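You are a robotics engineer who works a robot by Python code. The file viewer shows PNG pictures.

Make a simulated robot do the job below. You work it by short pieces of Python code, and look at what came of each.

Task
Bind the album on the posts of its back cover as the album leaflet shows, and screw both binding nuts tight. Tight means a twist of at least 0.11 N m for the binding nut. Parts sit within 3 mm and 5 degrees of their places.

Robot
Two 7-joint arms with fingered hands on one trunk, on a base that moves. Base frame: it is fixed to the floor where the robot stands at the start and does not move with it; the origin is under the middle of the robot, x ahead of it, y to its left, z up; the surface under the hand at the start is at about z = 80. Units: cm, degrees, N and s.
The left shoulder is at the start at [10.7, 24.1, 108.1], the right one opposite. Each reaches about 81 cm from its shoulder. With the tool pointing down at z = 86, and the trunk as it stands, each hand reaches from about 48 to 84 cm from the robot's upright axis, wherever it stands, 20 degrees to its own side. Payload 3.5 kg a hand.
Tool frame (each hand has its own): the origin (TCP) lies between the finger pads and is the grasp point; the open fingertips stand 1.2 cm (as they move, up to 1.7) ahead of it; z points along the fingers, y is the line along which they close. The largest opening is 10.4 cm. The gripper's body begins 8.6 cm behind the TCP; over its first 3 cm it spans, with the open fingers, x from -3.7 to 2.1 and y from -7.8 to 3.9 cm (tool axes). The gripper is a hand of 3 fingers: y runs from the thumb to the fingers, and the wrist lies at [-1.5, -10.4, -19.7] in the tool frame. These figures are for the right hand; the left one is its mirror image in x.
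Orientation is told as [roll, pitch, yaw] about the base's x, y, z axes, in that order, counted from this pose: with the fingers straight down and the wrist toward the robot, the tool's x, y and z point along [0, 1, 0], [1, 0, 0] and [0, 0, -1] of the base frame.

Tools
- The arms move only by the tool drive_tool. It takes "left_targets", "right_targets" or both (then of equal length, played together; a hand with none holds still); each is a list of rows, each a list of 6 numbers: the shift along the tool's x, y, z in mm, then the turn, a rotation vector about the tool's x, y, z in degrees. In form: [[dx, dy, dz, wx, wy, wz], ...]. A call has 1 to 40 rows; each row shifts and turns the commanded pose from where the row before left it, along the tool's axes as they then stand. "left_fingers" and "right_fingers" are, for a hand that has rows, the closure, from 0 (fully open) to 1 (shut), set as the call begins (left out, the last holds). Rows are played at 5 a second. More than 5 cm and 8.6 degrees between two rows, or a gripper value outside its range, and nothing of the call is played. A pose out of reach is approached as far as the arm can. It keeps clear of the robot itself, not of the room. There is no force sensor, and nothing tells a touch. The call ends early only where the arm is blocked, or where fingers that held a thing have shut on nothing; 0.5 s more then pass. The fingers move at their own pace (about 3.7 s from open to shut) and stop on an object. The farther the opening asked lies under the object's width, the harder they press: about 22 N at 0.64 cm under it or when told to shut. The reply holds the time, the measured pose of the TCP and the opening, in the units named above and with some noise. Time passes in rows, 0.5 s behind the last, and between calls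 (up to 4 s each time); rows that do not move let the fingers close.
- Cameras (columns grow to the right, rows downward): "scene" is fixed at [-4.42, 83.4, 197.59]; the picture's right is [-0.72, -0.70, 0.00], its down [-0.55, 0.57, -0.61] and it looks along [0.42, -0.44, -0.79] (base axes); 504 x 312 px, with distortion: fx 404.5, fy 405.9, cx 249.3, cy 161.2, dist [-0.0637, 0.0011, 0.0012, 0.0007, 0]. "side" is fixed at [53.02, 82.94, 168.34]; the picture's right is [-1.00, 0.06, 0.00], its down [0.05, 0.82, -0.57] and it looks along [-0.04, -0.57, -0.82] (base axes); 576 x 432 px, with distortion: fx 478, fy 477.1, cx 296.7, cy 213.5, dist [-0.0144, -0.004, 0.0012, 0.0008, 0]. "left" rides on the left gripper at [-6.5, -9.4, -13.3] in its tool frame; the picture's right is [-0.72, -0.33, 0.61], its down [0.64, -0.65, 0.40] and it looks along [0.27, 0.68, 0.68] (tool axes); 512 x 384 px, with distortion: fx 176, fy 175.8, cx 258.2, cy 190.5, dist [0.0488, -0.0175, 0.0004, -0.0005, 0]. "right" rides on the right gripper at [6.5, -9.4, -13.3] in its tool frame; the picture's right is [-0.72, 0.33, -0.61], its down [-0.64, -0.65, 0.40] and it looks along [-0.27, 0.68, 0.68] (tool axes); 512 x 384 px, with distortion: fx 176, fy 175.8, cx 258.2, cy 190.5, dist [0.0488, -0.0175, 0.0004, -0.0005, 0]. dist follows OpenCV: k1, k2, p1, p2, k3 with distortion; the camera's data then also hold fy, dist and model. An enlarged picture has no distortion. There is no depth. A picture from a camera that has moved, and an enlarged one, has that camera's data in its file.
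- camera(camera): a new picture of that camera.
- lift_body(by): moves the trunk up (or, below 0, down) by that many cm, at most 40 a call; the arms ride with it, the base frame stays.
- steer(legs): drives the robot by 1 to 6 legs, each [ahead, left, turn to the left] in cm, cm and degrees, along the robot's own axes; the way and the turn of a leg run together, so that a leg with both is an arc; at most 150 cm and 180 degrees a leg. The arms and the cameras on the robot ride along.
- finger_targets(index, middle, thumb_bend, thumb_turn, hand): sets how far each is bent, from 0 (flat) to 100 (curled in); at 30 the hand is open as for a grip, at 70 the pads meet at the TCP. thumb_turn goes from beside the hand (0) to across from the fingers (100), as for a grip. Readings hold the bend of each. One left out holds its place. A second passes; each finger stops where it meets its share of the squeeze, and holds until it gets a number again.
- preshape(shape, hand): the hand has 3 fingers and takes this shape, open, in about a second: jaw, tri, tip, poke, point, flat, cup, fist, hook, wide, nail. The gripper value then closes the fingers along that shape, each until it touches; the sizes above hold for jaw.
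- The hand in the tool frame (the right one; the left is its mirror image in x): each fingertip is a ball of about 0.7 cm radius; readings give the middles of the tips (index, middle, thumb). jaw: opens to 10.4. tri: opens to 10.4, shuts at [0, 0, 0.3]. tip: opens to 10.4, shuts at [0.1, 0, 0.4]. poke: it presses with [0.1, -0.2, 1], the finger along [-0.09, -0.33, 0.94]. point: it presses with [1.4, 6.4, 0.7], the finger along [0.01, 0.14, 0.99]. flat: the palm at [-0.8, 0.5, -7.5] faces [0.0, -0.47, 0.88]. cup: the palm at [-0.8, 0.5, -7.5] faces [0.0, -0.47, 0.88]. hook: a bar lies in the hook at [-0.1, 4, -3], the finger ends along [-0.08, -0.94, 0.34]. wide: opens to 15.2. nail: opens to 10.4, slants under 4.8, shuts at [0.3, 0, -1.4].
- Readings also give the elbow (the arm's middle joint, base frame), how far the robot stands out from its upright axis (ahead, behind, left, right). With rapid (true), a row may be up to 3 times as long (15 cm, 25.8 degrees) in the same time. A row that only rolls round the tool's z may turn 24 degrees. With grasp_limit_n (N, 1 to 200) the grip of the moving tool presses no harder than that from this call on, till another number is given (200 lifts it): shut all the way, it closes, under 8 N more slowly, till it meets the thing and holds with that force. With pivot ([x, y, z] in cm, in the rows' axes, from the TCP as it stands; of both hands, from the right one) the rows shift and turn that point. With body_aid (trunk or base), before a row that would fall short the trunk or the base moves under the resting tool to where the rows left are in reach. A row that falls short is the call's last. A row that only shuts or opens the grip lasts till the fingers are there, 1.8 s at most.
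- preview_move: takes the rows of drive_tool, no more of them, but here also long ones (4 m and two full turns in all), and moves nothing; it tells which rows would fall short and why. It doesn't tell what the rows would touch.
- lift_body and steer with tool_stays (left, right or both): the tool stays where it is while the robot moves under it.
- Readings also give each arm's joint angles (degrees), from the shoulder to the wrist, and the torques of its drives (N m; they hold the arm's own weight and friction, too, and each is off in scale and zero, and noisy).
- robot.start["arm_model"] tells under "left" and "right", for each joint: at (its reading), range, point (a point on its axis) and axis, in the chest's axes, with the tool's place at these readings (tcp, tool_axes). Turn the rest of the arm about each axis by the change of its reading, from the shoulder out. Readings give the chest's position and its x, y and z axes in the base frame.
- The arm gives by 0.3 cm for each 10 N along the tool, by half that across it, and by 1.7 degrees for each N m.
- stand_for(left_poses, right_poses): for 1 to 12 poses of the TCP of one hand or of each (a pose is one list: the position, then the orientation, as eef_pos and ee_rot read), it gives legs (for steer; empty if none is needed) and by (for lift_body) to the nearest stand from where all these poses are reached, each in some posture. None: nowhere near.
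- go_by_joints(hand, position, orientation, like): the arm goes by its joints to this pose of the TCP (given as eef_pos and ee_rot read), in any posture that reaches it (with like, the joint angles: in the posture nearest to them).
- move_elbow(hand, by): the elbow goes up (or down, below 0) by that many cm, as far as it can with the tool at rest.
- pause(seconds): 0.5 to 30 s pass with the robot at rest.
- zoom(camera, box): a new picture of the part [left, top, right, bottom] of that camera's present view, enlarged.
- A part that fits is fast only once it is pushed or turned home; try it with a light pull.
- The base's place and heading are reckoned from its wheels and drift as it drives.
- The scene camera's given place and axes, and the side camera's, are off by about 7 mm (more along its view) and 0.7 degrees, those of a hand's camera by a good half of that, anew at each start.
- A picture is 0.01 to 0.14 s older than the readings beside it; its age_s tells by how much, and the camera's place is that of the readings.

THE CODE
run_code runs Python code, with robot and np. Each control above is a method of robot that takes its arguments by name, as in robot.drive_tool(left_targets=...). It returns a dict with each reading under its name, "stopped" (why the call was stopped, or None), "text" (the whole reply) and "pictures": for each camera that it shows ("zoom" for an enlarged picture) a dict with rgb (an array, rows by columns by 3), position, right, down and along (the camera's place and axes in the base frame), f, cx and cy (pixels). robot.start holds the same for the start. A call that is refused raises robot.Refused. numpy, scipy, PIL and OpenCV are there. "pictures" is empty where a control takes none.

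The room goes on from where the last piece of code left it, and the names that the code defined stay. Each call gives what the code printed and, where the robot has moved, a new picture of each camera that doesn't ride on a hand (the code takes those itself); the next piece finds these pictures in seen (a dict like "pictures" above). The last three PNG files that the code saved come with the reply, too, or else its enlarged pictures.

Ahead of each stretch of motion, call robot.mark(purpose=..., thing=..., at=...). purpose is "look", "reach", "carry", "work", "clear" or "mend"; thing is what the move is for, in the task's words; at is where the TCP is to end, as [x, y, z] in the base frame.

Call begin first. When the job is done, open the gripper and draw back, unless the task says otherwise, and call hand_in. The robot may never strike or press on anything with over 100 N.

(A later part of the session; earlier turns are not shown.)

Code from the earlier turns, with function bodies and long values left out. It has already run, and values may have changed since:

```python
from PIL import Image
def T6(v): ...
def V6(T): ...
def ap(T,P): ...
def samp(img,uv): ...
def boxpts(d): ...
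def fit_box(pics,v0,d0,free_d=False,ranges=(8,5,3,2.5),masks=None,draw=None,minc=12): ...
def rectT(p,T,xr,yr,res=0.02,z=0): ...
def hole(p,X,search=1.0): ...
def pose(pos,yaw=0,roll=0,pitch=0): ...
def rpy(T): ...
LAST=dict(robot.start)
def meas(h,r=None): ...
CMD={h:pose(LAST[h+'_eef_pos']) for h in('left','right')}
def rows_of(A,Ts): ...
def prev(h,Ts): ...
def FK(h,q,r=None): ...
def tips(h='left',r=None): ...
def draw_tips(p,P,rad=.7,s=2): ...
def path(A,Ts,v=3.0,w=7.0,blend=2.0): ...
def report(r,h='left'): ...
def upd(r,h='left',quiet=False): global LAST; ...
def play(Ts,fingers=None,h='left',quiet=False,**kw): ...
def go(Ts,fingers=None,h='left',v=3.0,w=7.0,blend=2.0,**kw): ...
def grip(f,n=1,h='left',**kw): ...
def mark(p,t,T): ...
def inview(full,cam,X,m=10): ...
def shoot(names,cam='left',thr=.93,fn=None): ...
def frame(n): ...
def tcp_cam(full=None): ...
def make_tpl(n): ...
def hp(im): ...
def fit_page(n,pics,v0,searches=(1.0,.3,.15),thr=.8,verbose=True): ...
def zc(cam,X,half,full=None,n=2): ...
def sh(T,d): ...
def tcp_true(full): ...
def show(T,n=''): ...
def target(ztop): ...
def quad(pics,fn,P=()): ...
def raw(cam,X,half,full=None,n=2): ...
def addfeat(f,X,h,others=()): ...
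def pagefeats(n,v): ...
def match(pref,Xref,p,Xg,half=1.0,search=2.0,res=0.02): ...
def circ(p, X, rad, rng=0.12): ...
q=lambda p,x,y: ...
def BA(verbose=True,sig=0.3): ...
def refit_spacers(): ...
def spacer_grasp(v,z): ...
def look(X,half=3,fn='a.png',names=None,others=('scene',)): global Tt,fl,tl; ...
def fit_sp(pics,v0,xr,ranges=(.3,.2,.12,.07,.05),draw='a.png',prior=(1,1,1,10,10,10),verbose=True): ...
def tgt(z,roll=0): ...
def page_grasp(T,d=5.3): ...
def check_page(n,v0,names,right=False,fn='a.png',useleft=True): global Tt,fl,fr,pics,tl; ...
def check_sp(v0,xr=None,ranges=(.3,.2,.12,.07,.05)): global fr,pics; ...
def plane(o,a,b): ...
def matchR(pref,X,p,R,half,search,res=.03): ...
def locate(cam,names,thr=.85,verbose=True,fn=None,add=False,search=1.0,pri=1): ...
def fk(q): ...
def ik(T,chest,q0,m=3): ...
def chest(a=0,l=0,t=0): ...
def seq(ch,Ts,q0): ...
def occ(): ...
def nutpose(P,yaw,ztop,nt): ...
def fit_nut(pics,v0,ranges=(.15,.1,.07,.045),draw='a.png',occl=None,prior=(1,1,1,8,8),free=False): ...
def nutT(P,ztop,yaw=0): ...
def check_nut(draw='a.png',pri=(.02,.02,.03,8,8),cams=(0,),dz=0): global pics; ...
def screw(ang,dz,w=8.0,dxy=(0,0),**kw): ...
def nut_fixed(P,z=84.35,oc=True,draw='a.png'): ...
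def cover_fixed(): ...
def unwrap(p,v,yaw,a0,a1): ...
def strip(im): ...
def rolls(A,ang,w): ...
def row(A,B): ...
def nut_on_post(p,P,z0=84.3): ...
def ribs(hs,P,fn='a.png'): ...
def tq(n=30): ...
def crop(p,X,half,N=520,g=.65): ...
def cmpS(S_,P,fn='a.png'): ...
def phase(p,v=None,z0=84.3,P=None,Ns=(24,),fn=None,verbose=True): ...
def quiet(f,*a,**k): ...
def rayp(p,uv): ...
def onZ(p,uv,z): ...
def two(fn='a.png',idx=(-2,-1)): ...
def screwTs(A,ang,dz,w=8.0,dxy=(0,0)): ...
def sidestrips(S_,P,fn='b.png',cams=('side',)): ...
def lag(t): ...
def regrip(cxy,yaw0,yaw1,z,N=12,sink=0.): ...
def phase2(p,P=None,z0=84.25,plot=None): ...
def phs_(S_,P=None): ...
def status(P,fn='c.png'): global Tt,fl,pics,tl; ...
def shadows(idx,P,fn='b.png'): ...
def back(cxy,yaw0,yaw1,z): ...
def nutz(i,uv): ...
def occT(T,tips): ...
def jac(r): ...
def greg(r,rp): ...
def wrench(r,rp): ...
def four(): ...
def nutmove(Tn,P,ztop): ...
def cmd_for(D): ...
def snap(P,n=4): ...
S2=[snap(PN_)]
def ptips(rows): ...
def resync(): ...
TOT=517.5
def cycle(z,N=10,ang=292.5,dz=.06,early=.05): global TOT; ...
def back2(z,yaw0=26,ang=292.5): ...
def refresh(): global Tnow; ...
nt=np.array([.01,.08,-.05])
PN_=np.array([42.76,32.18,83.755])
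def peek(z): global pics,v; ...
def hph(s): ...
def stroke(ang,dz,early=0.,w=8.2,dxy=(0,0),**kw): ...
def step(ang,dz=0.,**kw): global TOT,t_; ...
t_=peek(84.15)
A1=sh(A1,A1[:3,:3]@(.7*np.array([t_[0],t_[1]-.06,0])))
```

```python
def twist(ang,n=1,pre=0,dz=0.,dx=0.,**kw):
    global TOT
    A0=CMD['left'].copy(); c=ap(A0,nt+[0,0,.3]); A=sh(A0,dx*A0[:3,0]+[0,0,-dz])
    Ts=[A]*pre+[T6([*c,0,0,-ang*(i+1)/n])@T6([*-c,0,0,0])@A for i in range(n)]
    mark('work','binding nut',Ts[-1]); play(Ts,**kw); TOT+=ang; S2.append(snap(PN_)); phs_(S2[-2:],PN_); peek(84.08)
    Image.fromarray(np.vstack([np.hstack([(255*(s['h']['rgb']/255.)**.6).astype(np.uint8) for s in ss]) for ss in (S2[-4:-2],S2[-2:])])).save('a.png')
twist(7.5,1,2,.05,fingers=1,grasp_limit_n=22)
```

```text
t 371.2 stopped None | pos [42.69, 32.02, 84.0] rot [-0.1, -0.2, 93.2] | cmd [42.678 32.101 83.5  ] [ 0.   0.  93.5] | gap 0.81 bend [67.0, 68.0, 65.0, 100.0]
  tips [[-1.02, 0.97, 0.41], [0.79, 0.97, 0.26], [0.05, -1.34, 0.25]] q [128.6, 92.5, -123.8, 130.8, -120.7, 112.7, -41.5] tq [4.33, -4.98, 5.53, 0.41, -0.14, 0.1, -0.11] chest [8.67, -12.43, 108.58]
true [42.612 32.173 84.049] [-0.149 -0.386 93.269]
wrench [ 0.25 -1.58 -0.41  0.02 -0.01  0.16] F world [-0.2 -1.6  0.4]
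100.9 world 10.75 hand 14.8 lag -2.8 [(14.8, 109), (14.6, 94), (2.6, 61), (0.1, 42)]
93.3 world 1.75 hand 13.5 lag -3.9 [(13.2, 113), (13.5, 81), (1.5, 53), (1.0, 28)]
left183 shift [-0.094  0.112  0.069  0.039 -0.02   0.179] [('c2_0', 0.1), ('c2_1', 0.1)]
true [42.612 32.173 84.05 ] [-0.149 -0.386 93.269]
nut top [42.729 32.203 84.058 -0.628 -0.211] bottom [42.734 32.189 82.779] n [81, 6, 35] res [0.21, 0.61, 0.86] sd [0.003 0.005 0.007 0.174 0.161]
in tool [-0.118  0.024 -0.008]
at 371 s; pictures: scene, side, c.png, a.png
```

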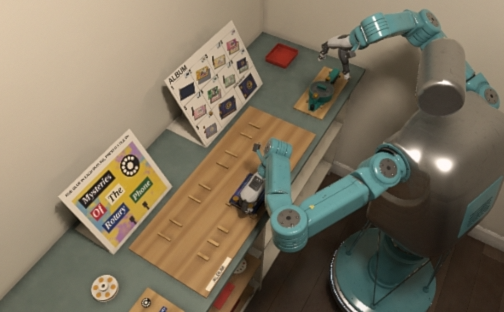

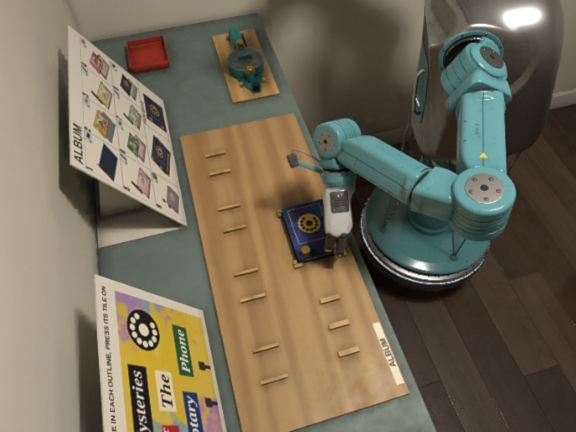

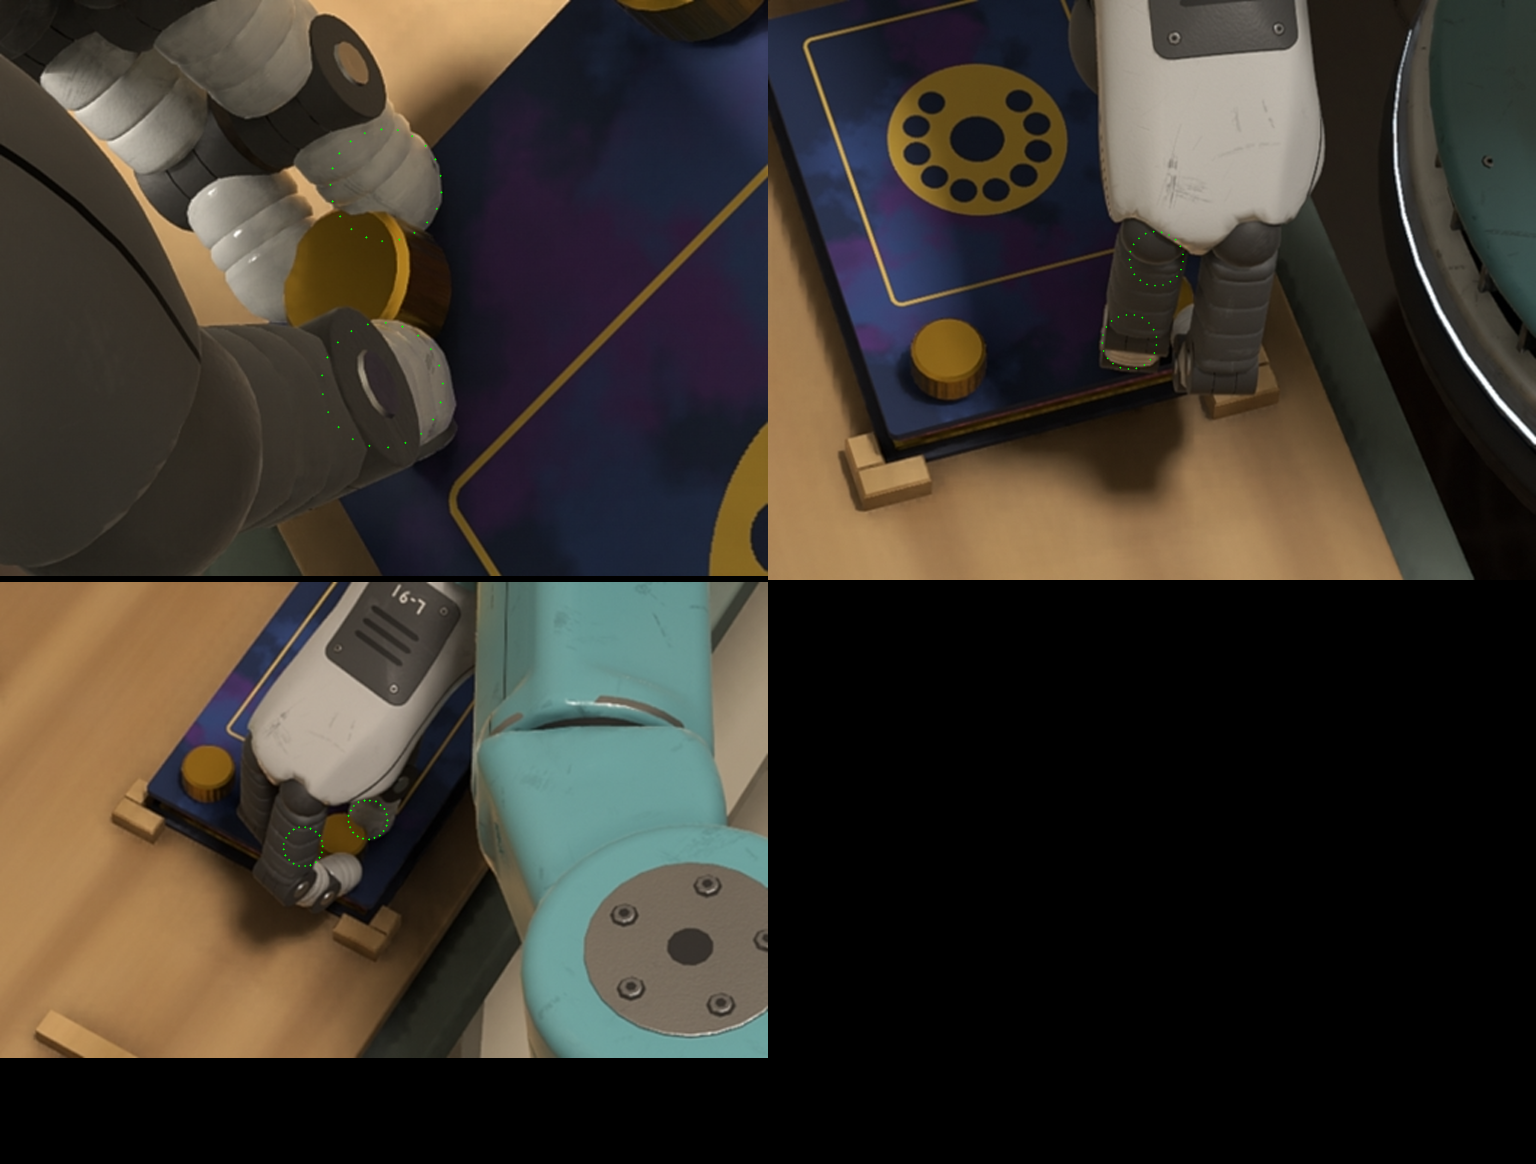

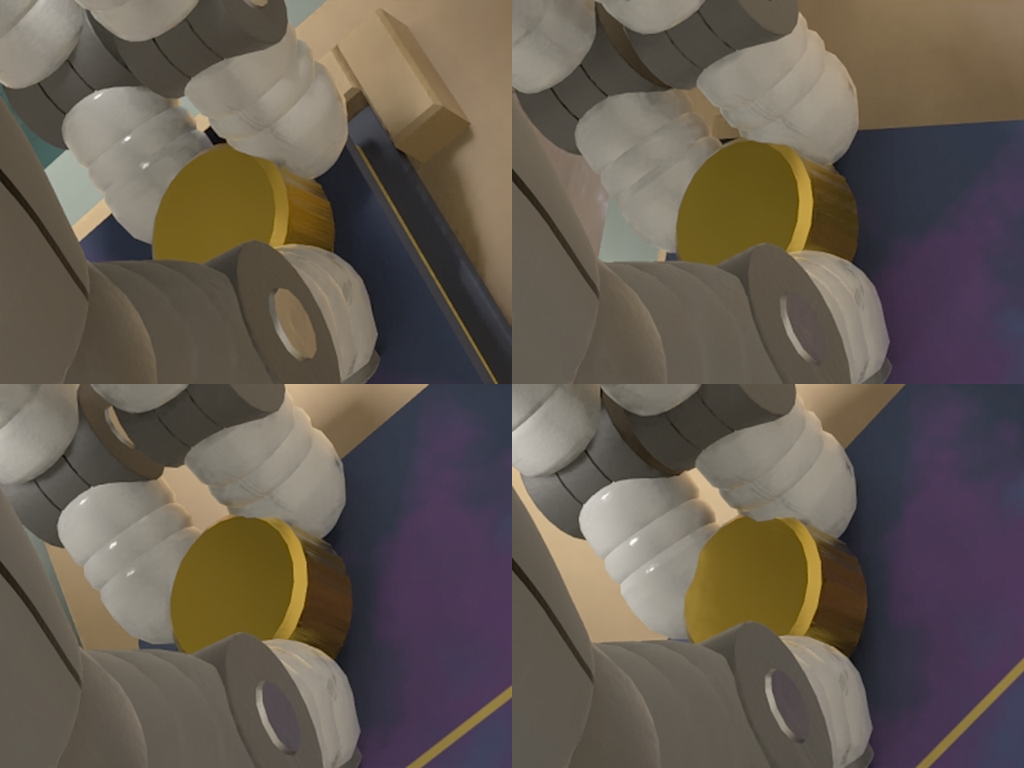

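```python
for k in range(4):
    twist(22.5,3,dx=-.07 if k==0 else 0)
    d=(hph(S2[-1])-hph(S2[-2])+7.5)%15-7.5; tp=np.array(LAST['left_fingertips']); print('TOT',TOT,'slip',round(d,1),tp.tolist())
    if not(abs(d)<3 and -.5<tp[0,1]-tp[1,1]<.25 and abs(tp[2,0])<.22): break
```

```text
t 372.2 stopped None | pos [42.77, 32.23, 84.06] rot [0.1, -0.3, 70.5] | cmd [42.713 32.078 83.5  ] [ 0.  0. 71.] | gap 0.8 bend [67.0, 68.0, 65.0, 100.0]
  tips [[-1.02, 0.97, 0.41], [0.79, 0.97, 0.26], [0.06, -1.36, 0.35]] q [125.5, 102.1, -119.6, 137.7, -133.1, 104.1, -66.4] tq [3.32, -5.46, 5.58, 1.39, -0.43, -0.73, 0.01] chest [8.67, -12.44, 108.58]
true [42.612 32.228 84.045] [ 0.187 -0.608 70.705]
wrench [-2.74 -2.5  -0.39 -0.05 -0.03  0.17] F world [ 1.8 -3.3  0.4]
93.3 world 1.75 hand 13.5 lag -3.9 [(13.2, 113), (13.5, 81), (1.5, 53), (1.0, 28)]
70.7 world 12.25 hand 1.5 lag -4.1 [(1.5, 100), (1.5, 85), (4.8, 45), (2.3, 48)]
left185 shift [-0.09   0.039 -0.011  0.119 -0.001  0.257] [('c2_0', 0.3), ('c2_1', 0.1), ('c2_3', 0.1), ('c2_4', 0.0)]
true [42.612 32.228 84.045] [ 0.187 -0.608 70.705]
nut top [42.779 32.094 84.203 -1.124 -0.436] bottom [42.789 32.069 82.924] n [75, 3, 30] res [0.26, 1.14, 0.58] sd [0.002 0.005 0.006 0.174 0.235]
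in tool [-0.201 -0.069 -0.16 ]
TOT 1642.5 slip 3.1 [[-1.02, 0.97, 0.41], [0.79, 0.97, 0.26], [0.06, -1.36, 0.35]]
at 372 s; pictures: scene, side, c.png, a.png
```

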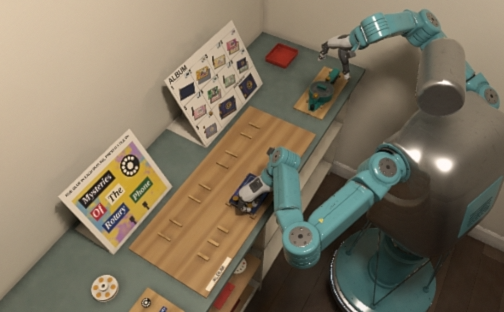

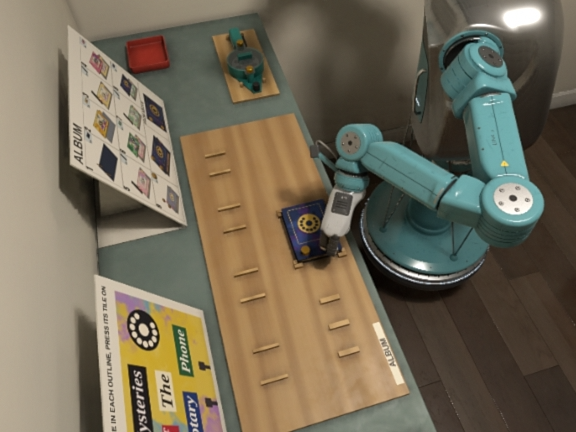

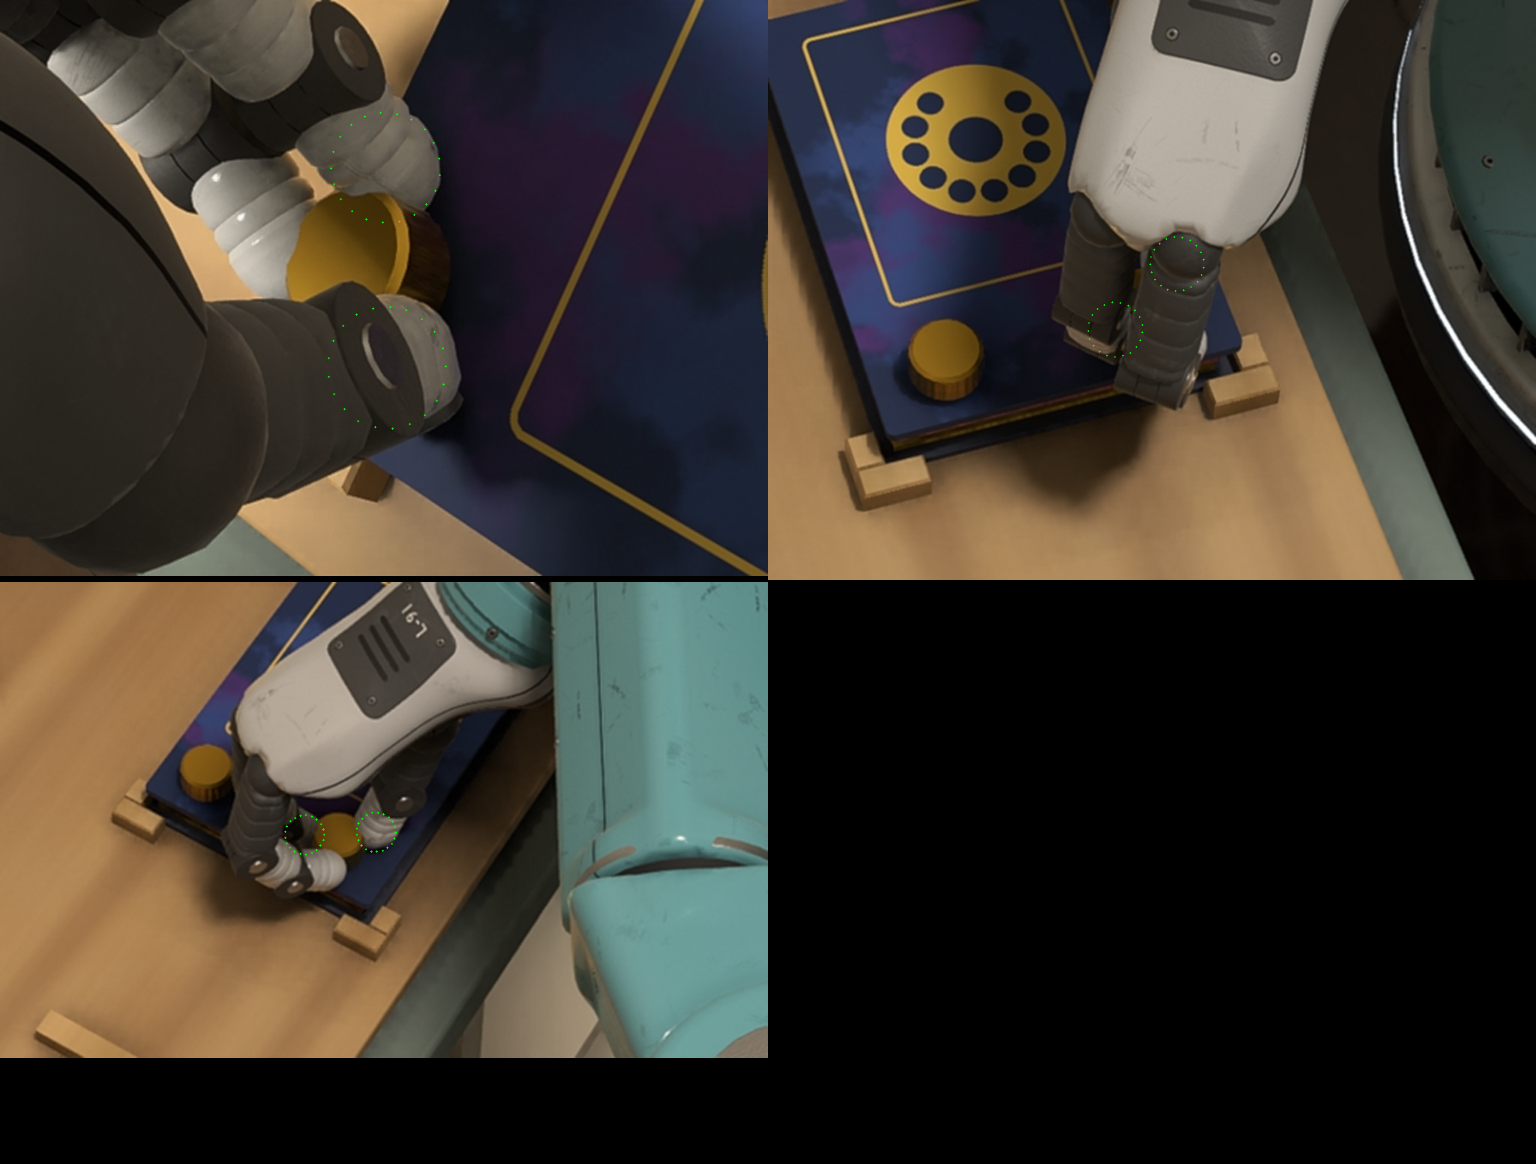

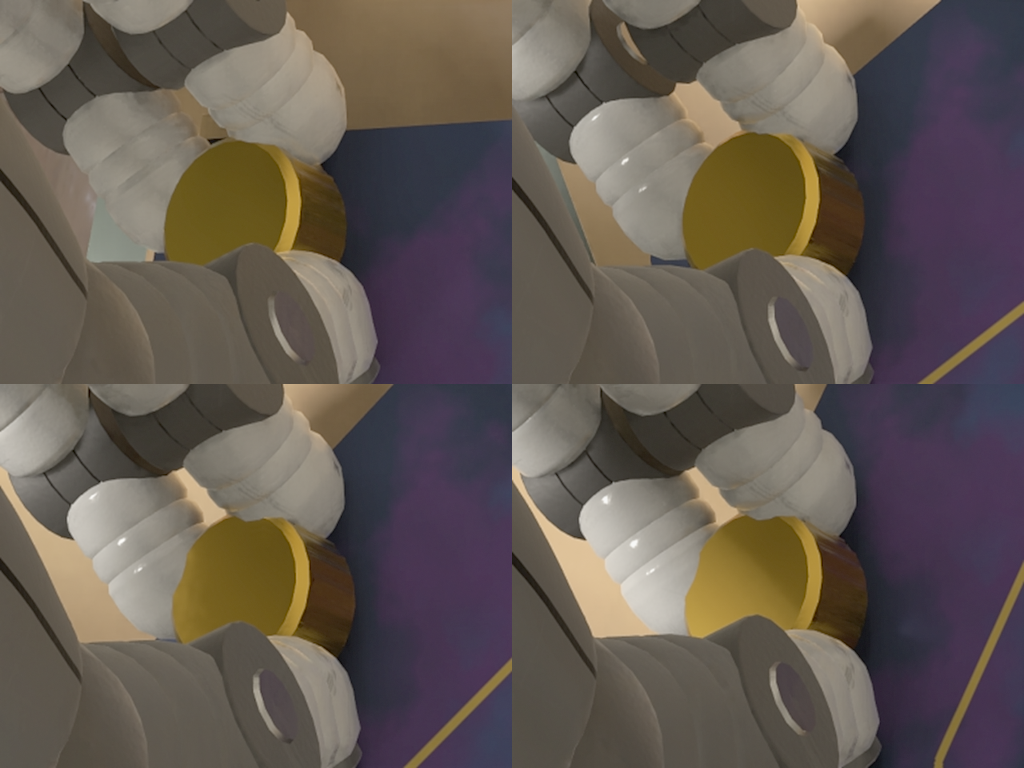

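```python
twist(7.5,1)
```

```text
t 372.9 stopped None | pos [42.76, 32.27, 84.09] rot [0.3, -0.2, 63.2] | cmd [42.703 32.081 83.5  ] [ 0.   0.  63.5] | gap 0.8 bend [66.0, 68.0, 65.0, 100.0]
  tips [[-0.98, 1.14, 0.35], [0.79, 0.97, 0.26], [-0.03, -1.28, 0.33]] q [124.2, 105.4, -117.8, 139.1, -135.4, 100.0, -74.6] tq [3.01, -4.82, 5.9, 0.88, -0.17, -0.81, -0.07] chest [8.68, -12.42, 108.58]
true [42.587 32.249 84.047] [ 0.262 -0.564 63.543]
wrench [-2.68 -2.38 -1.06  0.11  0.01  0.21] F world [ 1.3 -3.3  1. ]
70.7 world 12.25 hand 1.5 lag -4.1 [(1.5, 100), (1.5, 85), (4.8, 45), (2.3, 48)]
63.5 world 7.75 hand 4.2 lag -1.5 [(3.7, 103), (3.5, 101), (5.5, 80), (2.7, 27)]
left187 shift [-0.055  0.053  0.021  0.15  -0.191  0.356] [('c2_0', 0.3), ('c2_1', 0.3), ('c2_3', 0.1), ('c2_4', 0.1)]
true [42.587 32.249 84.047] [ 0.263 -0.562 63.543]
nut top [42.76  32.068 84.226 -1.072  0.538] bottom [42.748 32.045 82.946] n [75, 0, 38] res [0.25, 0.61] sd [0.002 0.005 0.006 0.151 0.255]
in tool [-0.235 -0.082 -0.181]
at 373 s; pictures: scene, side, c.png, a.png
```

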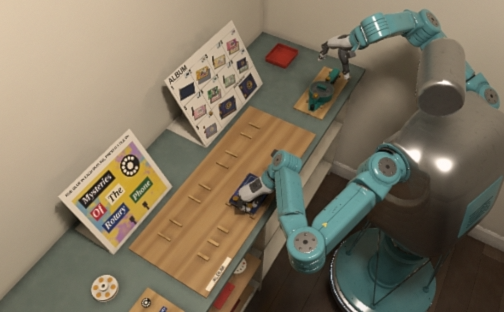

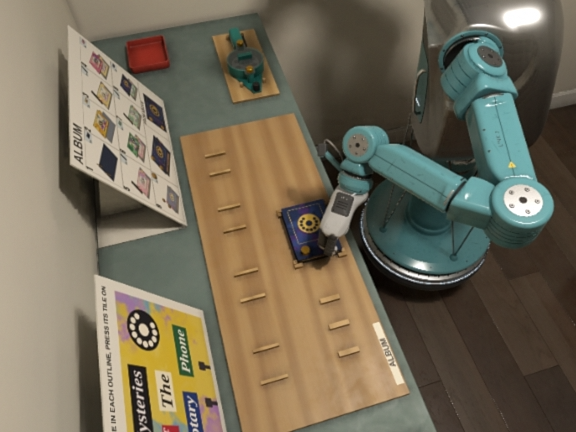

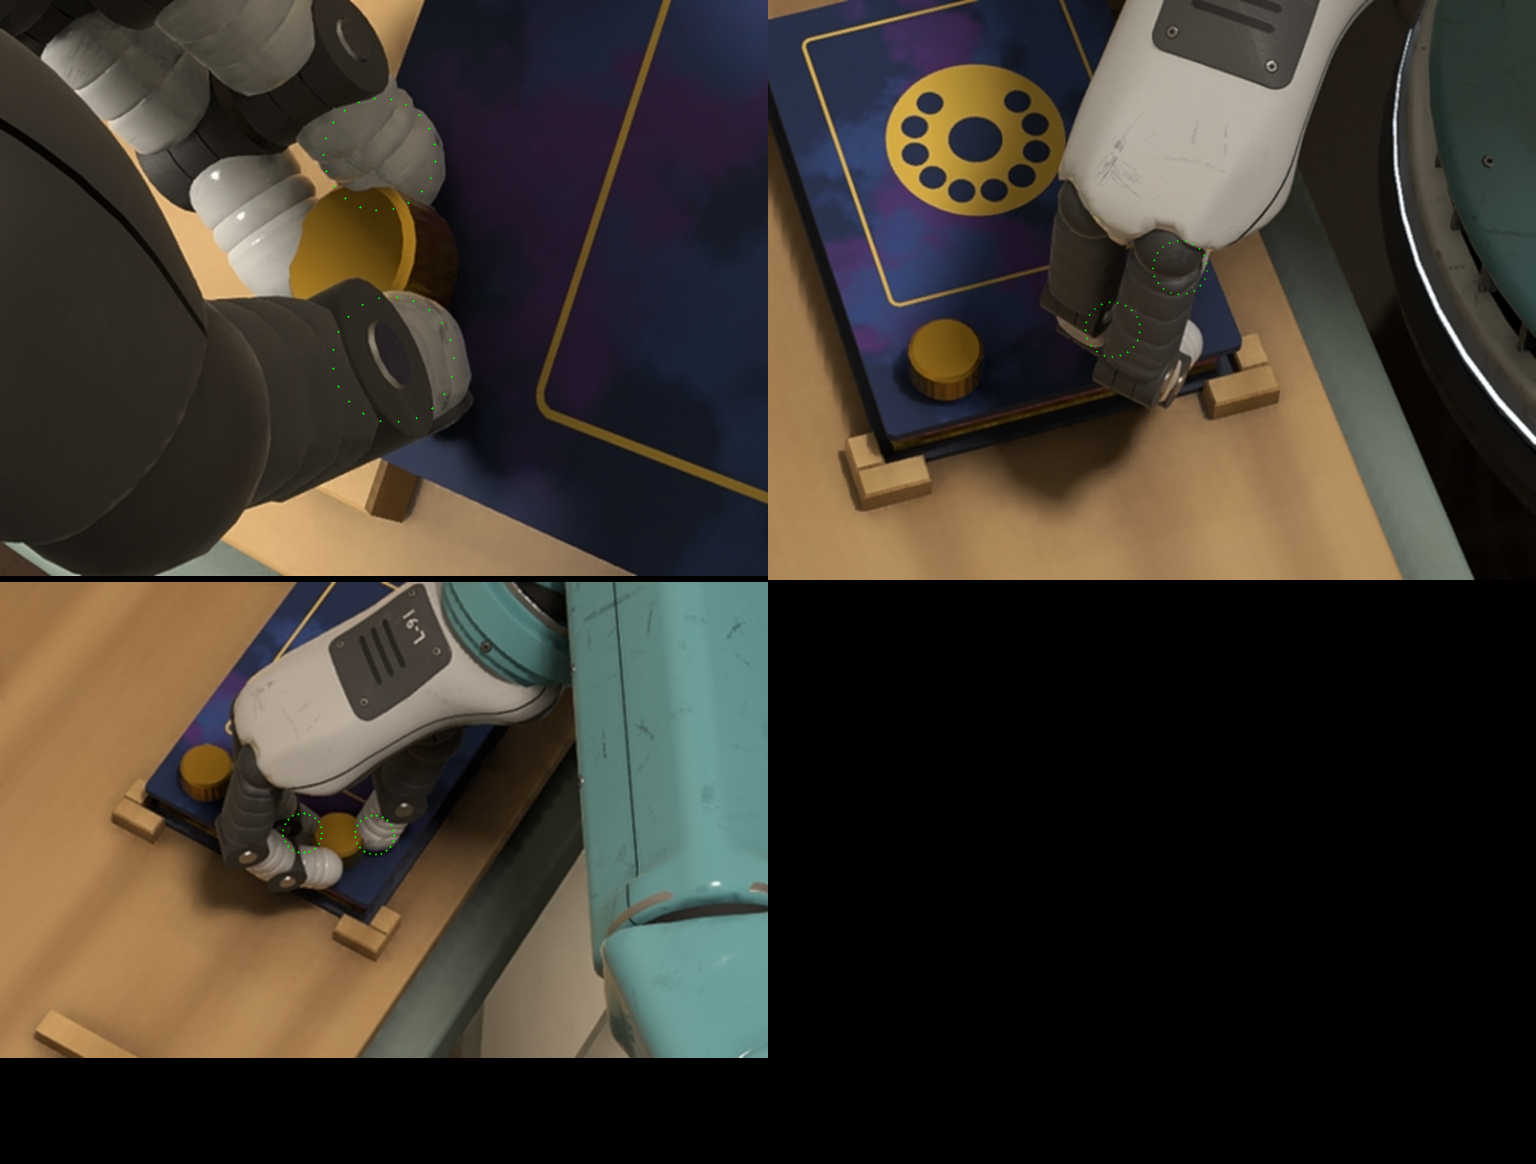

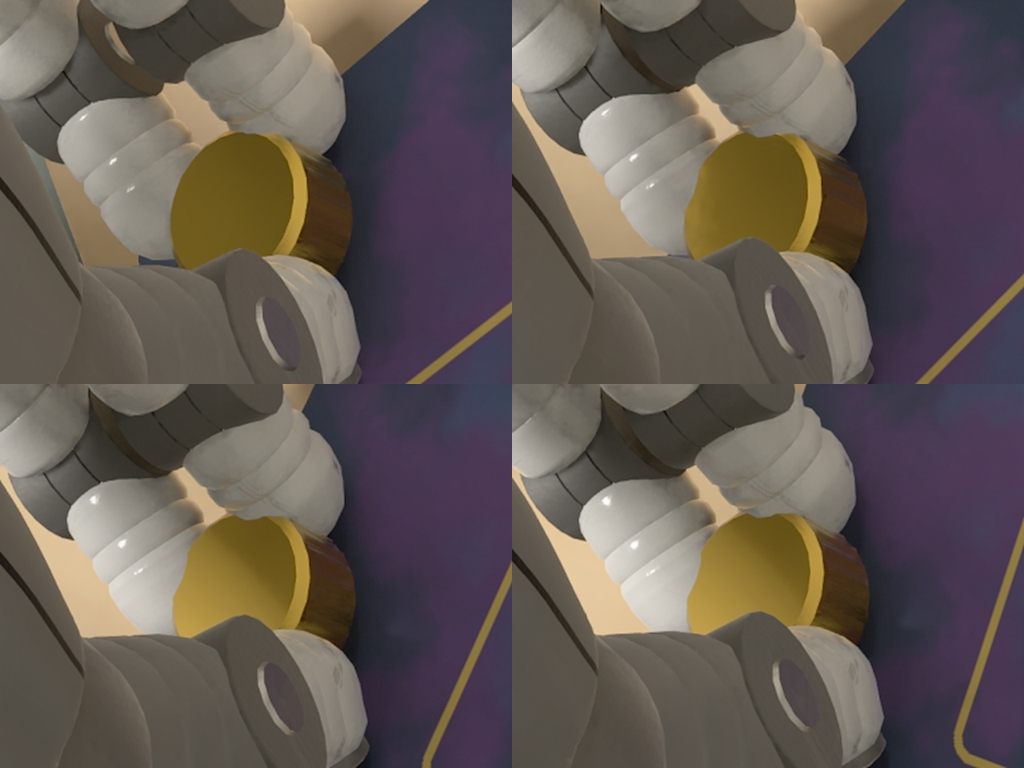

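```python
twist(11,2)
```

```text
t 373.7 stopped None | pos [42.73, 32.28, 84.11] rot [0.1, -0.4, 52.3] | cmd [42.689 32.088 83.5  ] [ 0.   0.  52.5] | gap 0.76 bend [66.0, 68.0, 65.0, 100.0]
  tips [[-0.98, 1.14, 0.35], [0.79, 0.97, 0.26], [-0.03, -1.28, 0.33]] q [121.9, 110.7, -115.0, 140.6, -137.6, 91.9, -87.1] tq [1.87, -4.76, 5.71, 1.45, -0.25, -0.96, -0.02] chest [8.64, -12.42, 108.58]
true [42.598 32.303 84.041] [ 0.012 -0.762 52.524]
wrench [-3.13 -1.84 -1.    0.03 -0.01  0.21] F world [ 1.4 -3.4  1. ]
63.5 world 7.75 hand 4.2 lag -1.5 [(3.7, 103), (3.5, 101), (5.5, 80), (2.7, 27)]
52.5 world 14.0 hand 6.5 lag -1.5 [(6.0, 96), (6.0, 82), (8.0, 72), (6.7, 44)]
left189 shift [-0.098  0.131 -0.106  0.076 -0.228  0.394] [('c2_0', 0.2), ('c2_1', 0.2), ('c2_3', 0.1), ('c2_4', 0.2)]
true [42.598 32.303 84.041] [ 0.011 -0.763 52.524]
nut top [42.776 32.235 84.036 -0.363  0.172] bottom [42.772 32.227 82.756] n [73, 11, 26] res [0.23, 0.54, 0.96] sd [0.002 0.005 0.007 0.121 0.206]
in tool [-0.183  0.054  0.005]
at 374 s; pictures: scene, side, c.png, a.png
```

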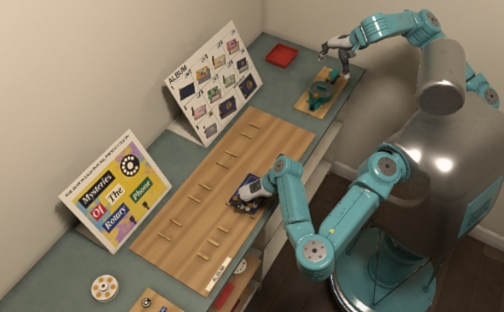

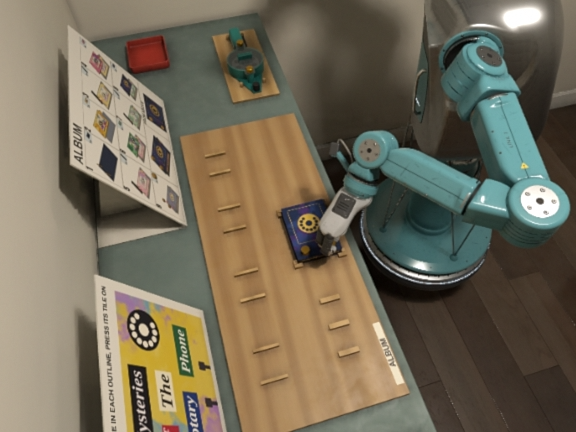

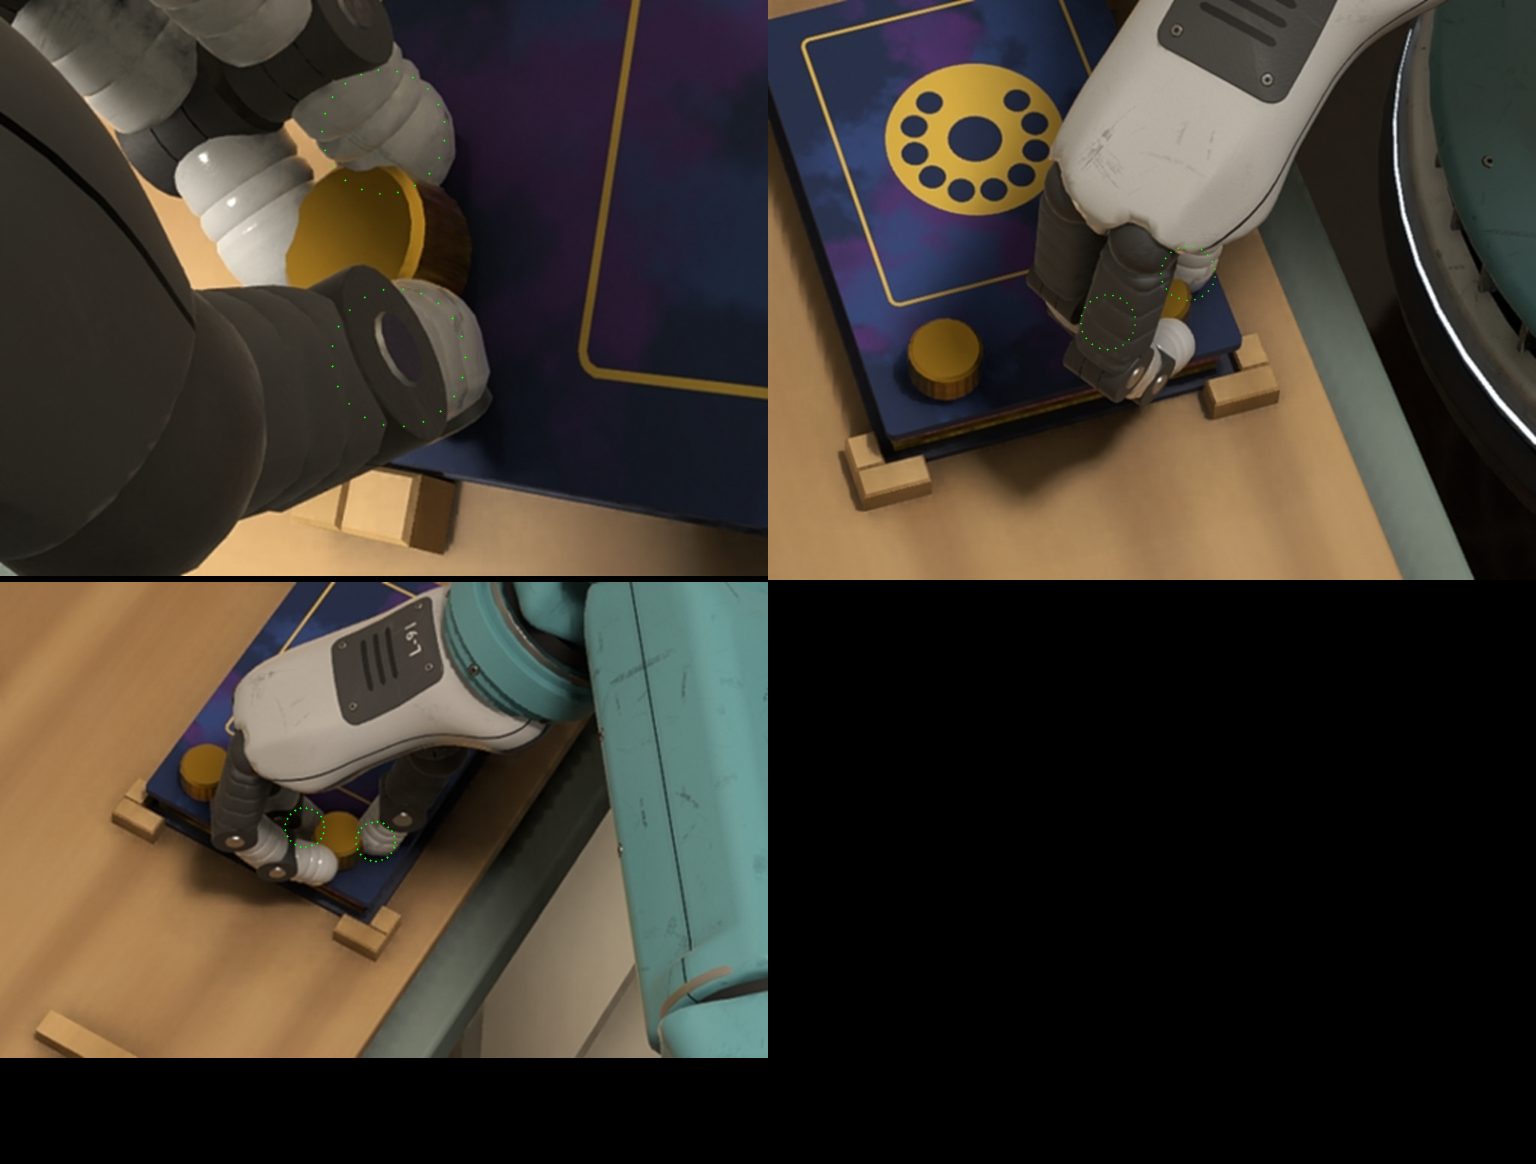

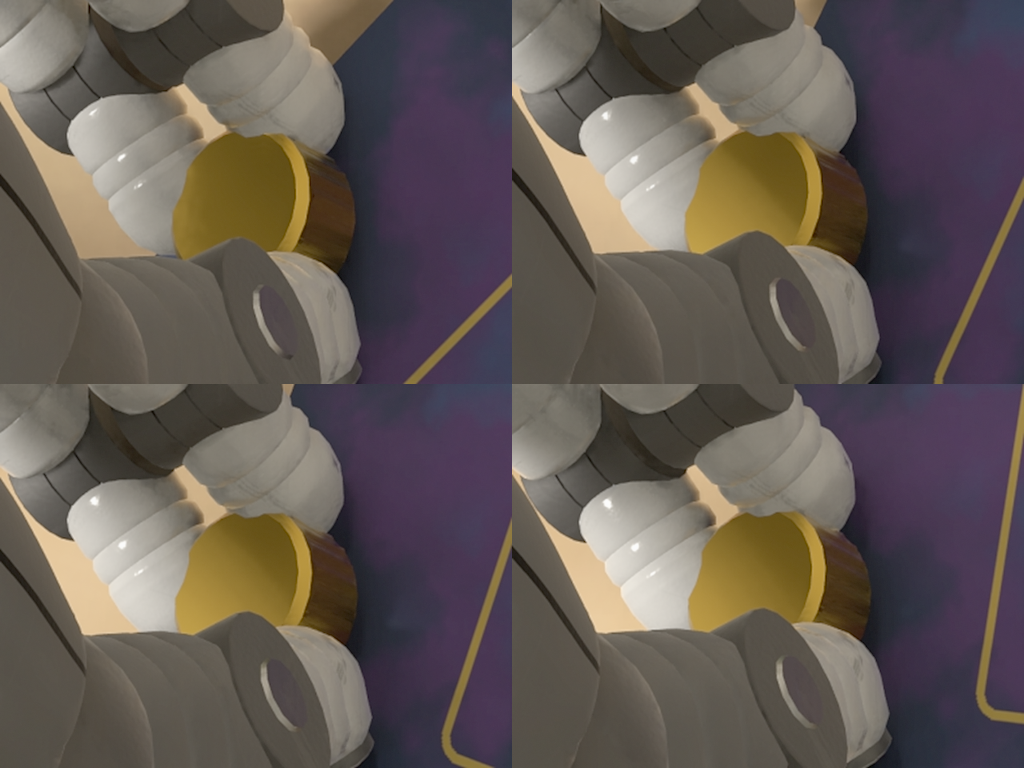

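```python
import inspect
twist(7.5,1)
print(LAST['left_fingertips'], LAST['left_joint torques'], LAST['left_ee_rot'])
```

```text
t 374.2 stopped None | pos [42.64, 32.29, 84.22] rot [0.4, -0.5, 44.6] | cmd [42.68  32.094 83.5  ] [ 0.  0. 45.] | gap 0.75 bend [66.0, 69.0, 65.0, 100.0]
  tips [[-0.98, 1.14, 0.35], [0.84, 0.91, 0.25], [-0.2, -1.29, 0.3]] q [120.3, 114.1, -113.1, 140.9, -137.7, 85.7, -96.1] tq [1.01, -4.76, 5.45, 1.71, -0.17, -0.95, -0.03] chest [8.65, -12.42, 108.58]
true [42.597 32.338 84.057] [ 0.373 -0.722 44.781]
wrench [-2.97 -1.66 -0.72 -0.01 -0.    0.21] F world [ 0.9 -3.3  0.7]
52.5 world 14.0 hand 6.5 lag -1.5 [(6.0, 96), (6.0, 82), (8.0, 72), (6.7, 44)]
44.8 world 8.25 hand 8.5 lag 3.0 [(8.5, 106), (8.5, 87), (9.0, 50), (8.0, 51)]
left191 shift [-0.016 -0.009 -0.093  0.074 -0.087  0.368] [('c2_0', 0.3), ('c2_1', 0.2), ('c2_3', 0.1), ('c2_4', 0.1)]
true [42.597 32.338 84.056] [ 0.373 -0.724 44.78 ]
nut top [42.756 32.179 84.12  -0.013  1.896] bottom [42.714 32.178 82.841] n [73, 10, 31] res [0.2, 1.4, 0.34] sd [0.002 0.004 0.006 0.112 0.216]
in tool [-0.225  0.002 -0.065]
[[-0.98, 1.14, 0.35], [0.84, 0.91, 0.25], [-0.2, -1.29, 0.3]] [1.01, -4.76, 5.45, 1.71, -0.17, -0.95, -0.03] [0.4, -0.5, 44.6]
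at 374 s; pictures: scene, side, c.png, a.png
```

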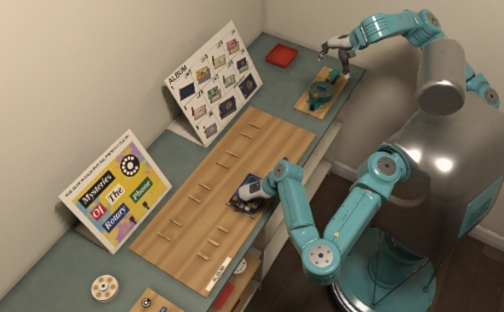

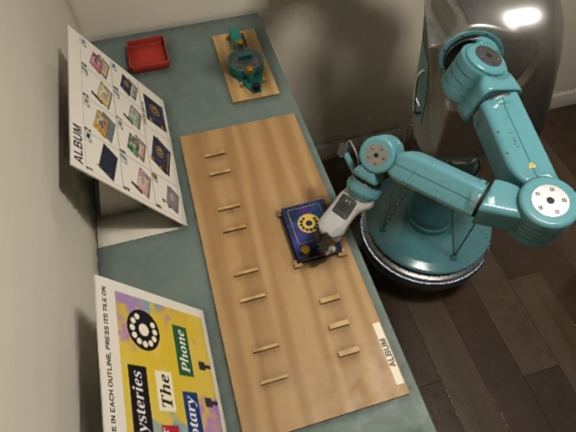

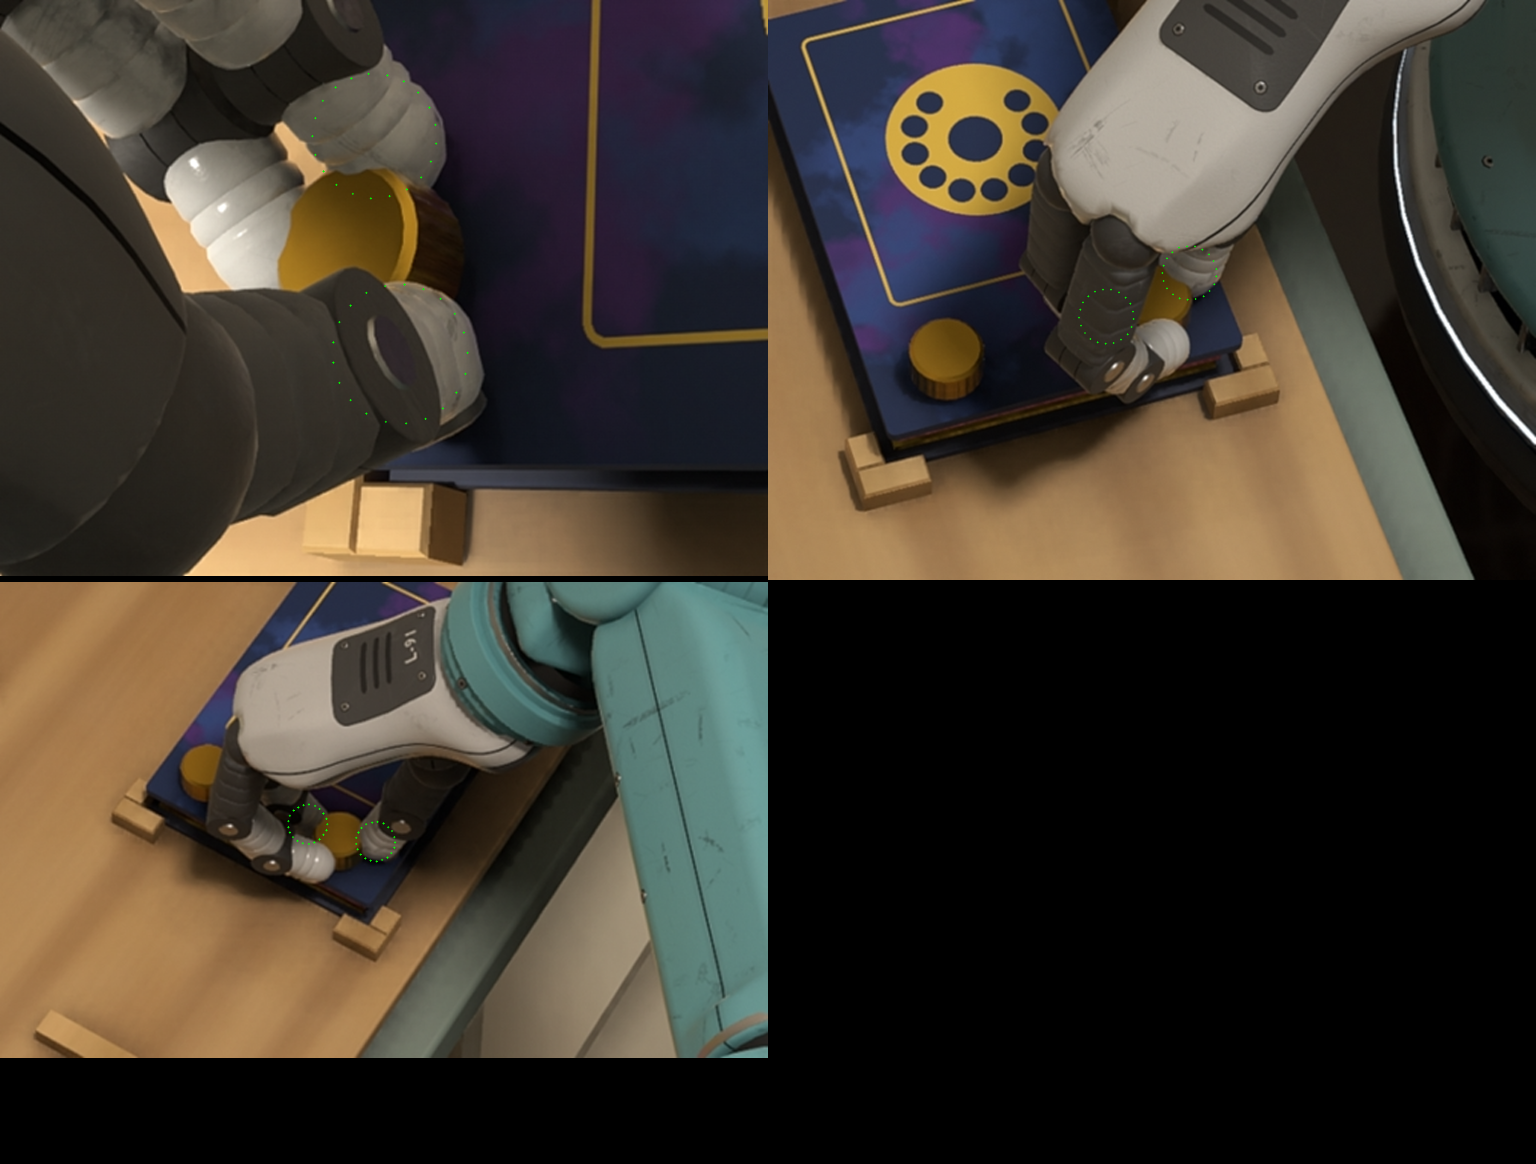

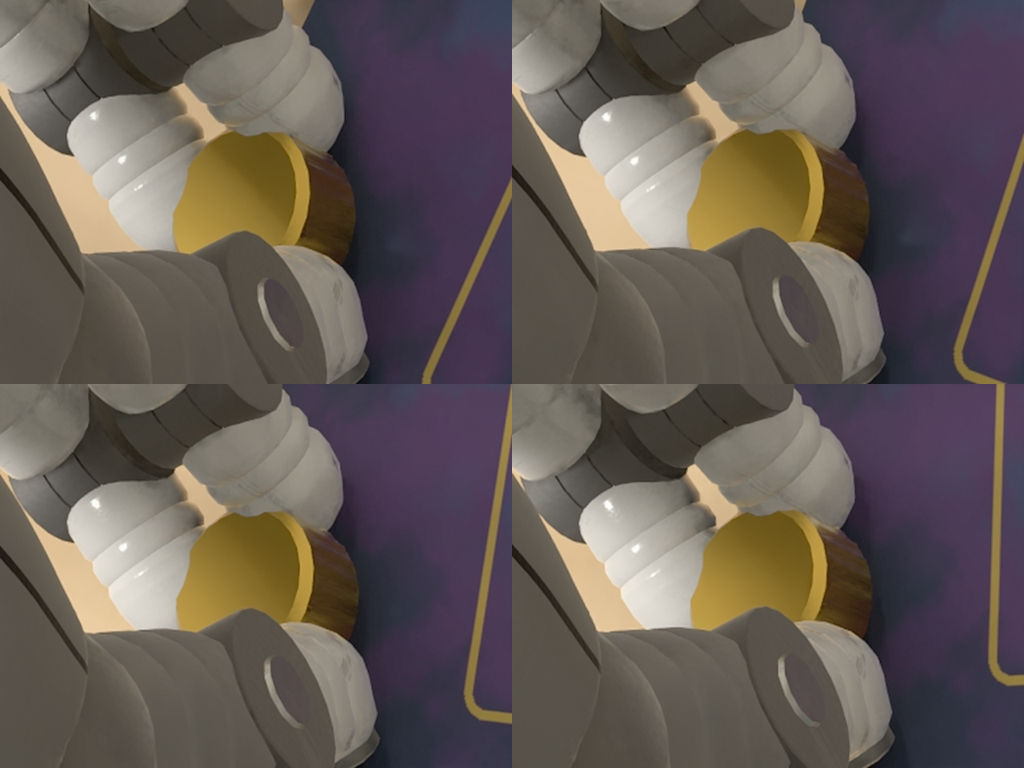

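```python
twist(11,2)
print(LAST['left_fingertips'], LAST['left_joint torques'], LAST['left_ee_rot'])
```

```text
t 374.9 stopped None | pos [42.65, 32.39, 84.21] rot [0.2, -0.5, 34.0] | cmd [42.669 32.104 83.5  ] [ 0.  0. 34.] | gap 0.75 bend [65.0, 69.0, 65.0, 100.0]
  tips [[-1.02, 1.24, 0.51], [0.84, 0.91, 0.25], [-0.2, -1.29, 0.3]] q [119.7, 118.8, -111.3, 140.3, -135.7, 76.9, -109.6] tq [0.61, -5.12, 5.4, 2.27, 0.3, -1.51, 0.09] chest [8.65, -12.4, 108.54]
true [42.577 32.403 84.071] [ 0.219 -0.613 34.073]
wrench [-5.48 -1.35 -0.43  0.02 -0.02  0.19] F world [ 2.  -5.3  0.4]
44.8 world 8.25 hand 8.5 lag 3.0 [(8.5, 106), (8.5, 87), (9.0, 50), (8.0, 51)]
34.1 world 3.0 hand 13.9 lag 2.6 [(13.9, 113), (13.7, 94), (13.9, 54), (14.2, 27)]
left193 shift [-0.076  0.196  0.044 -0.002  0.007  0.103] [('c2_0', 0.1), ('c2_1', 0.1), ('c2_3', 0.0), ('c2_4', 0.1)]
true [42.577 32.403 84.071] [ 0.22  -0.612 34.073]
nut top [42.701 32.09  84.236  0.074  2.458] bottom [42.646 32.091 82.957] n [66, 20, 33] res [0.23, 0.87, 0.73] sd [0.003 0.004 0.005 0.125 0.243]
in tool [-0.328 -0.071 -0.167]
[[-1.02, 1.24, 0.51], [0.84, 0.91, 0.25], [-0.2, -1.29, 0.3]] [0.61, -5.12, 5.4, 2.27, 0.3, -1.51, 0.09] [0.2, -0.5, 34.0]
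at 375 s; pictures: scene, side, c.png, a.png
```

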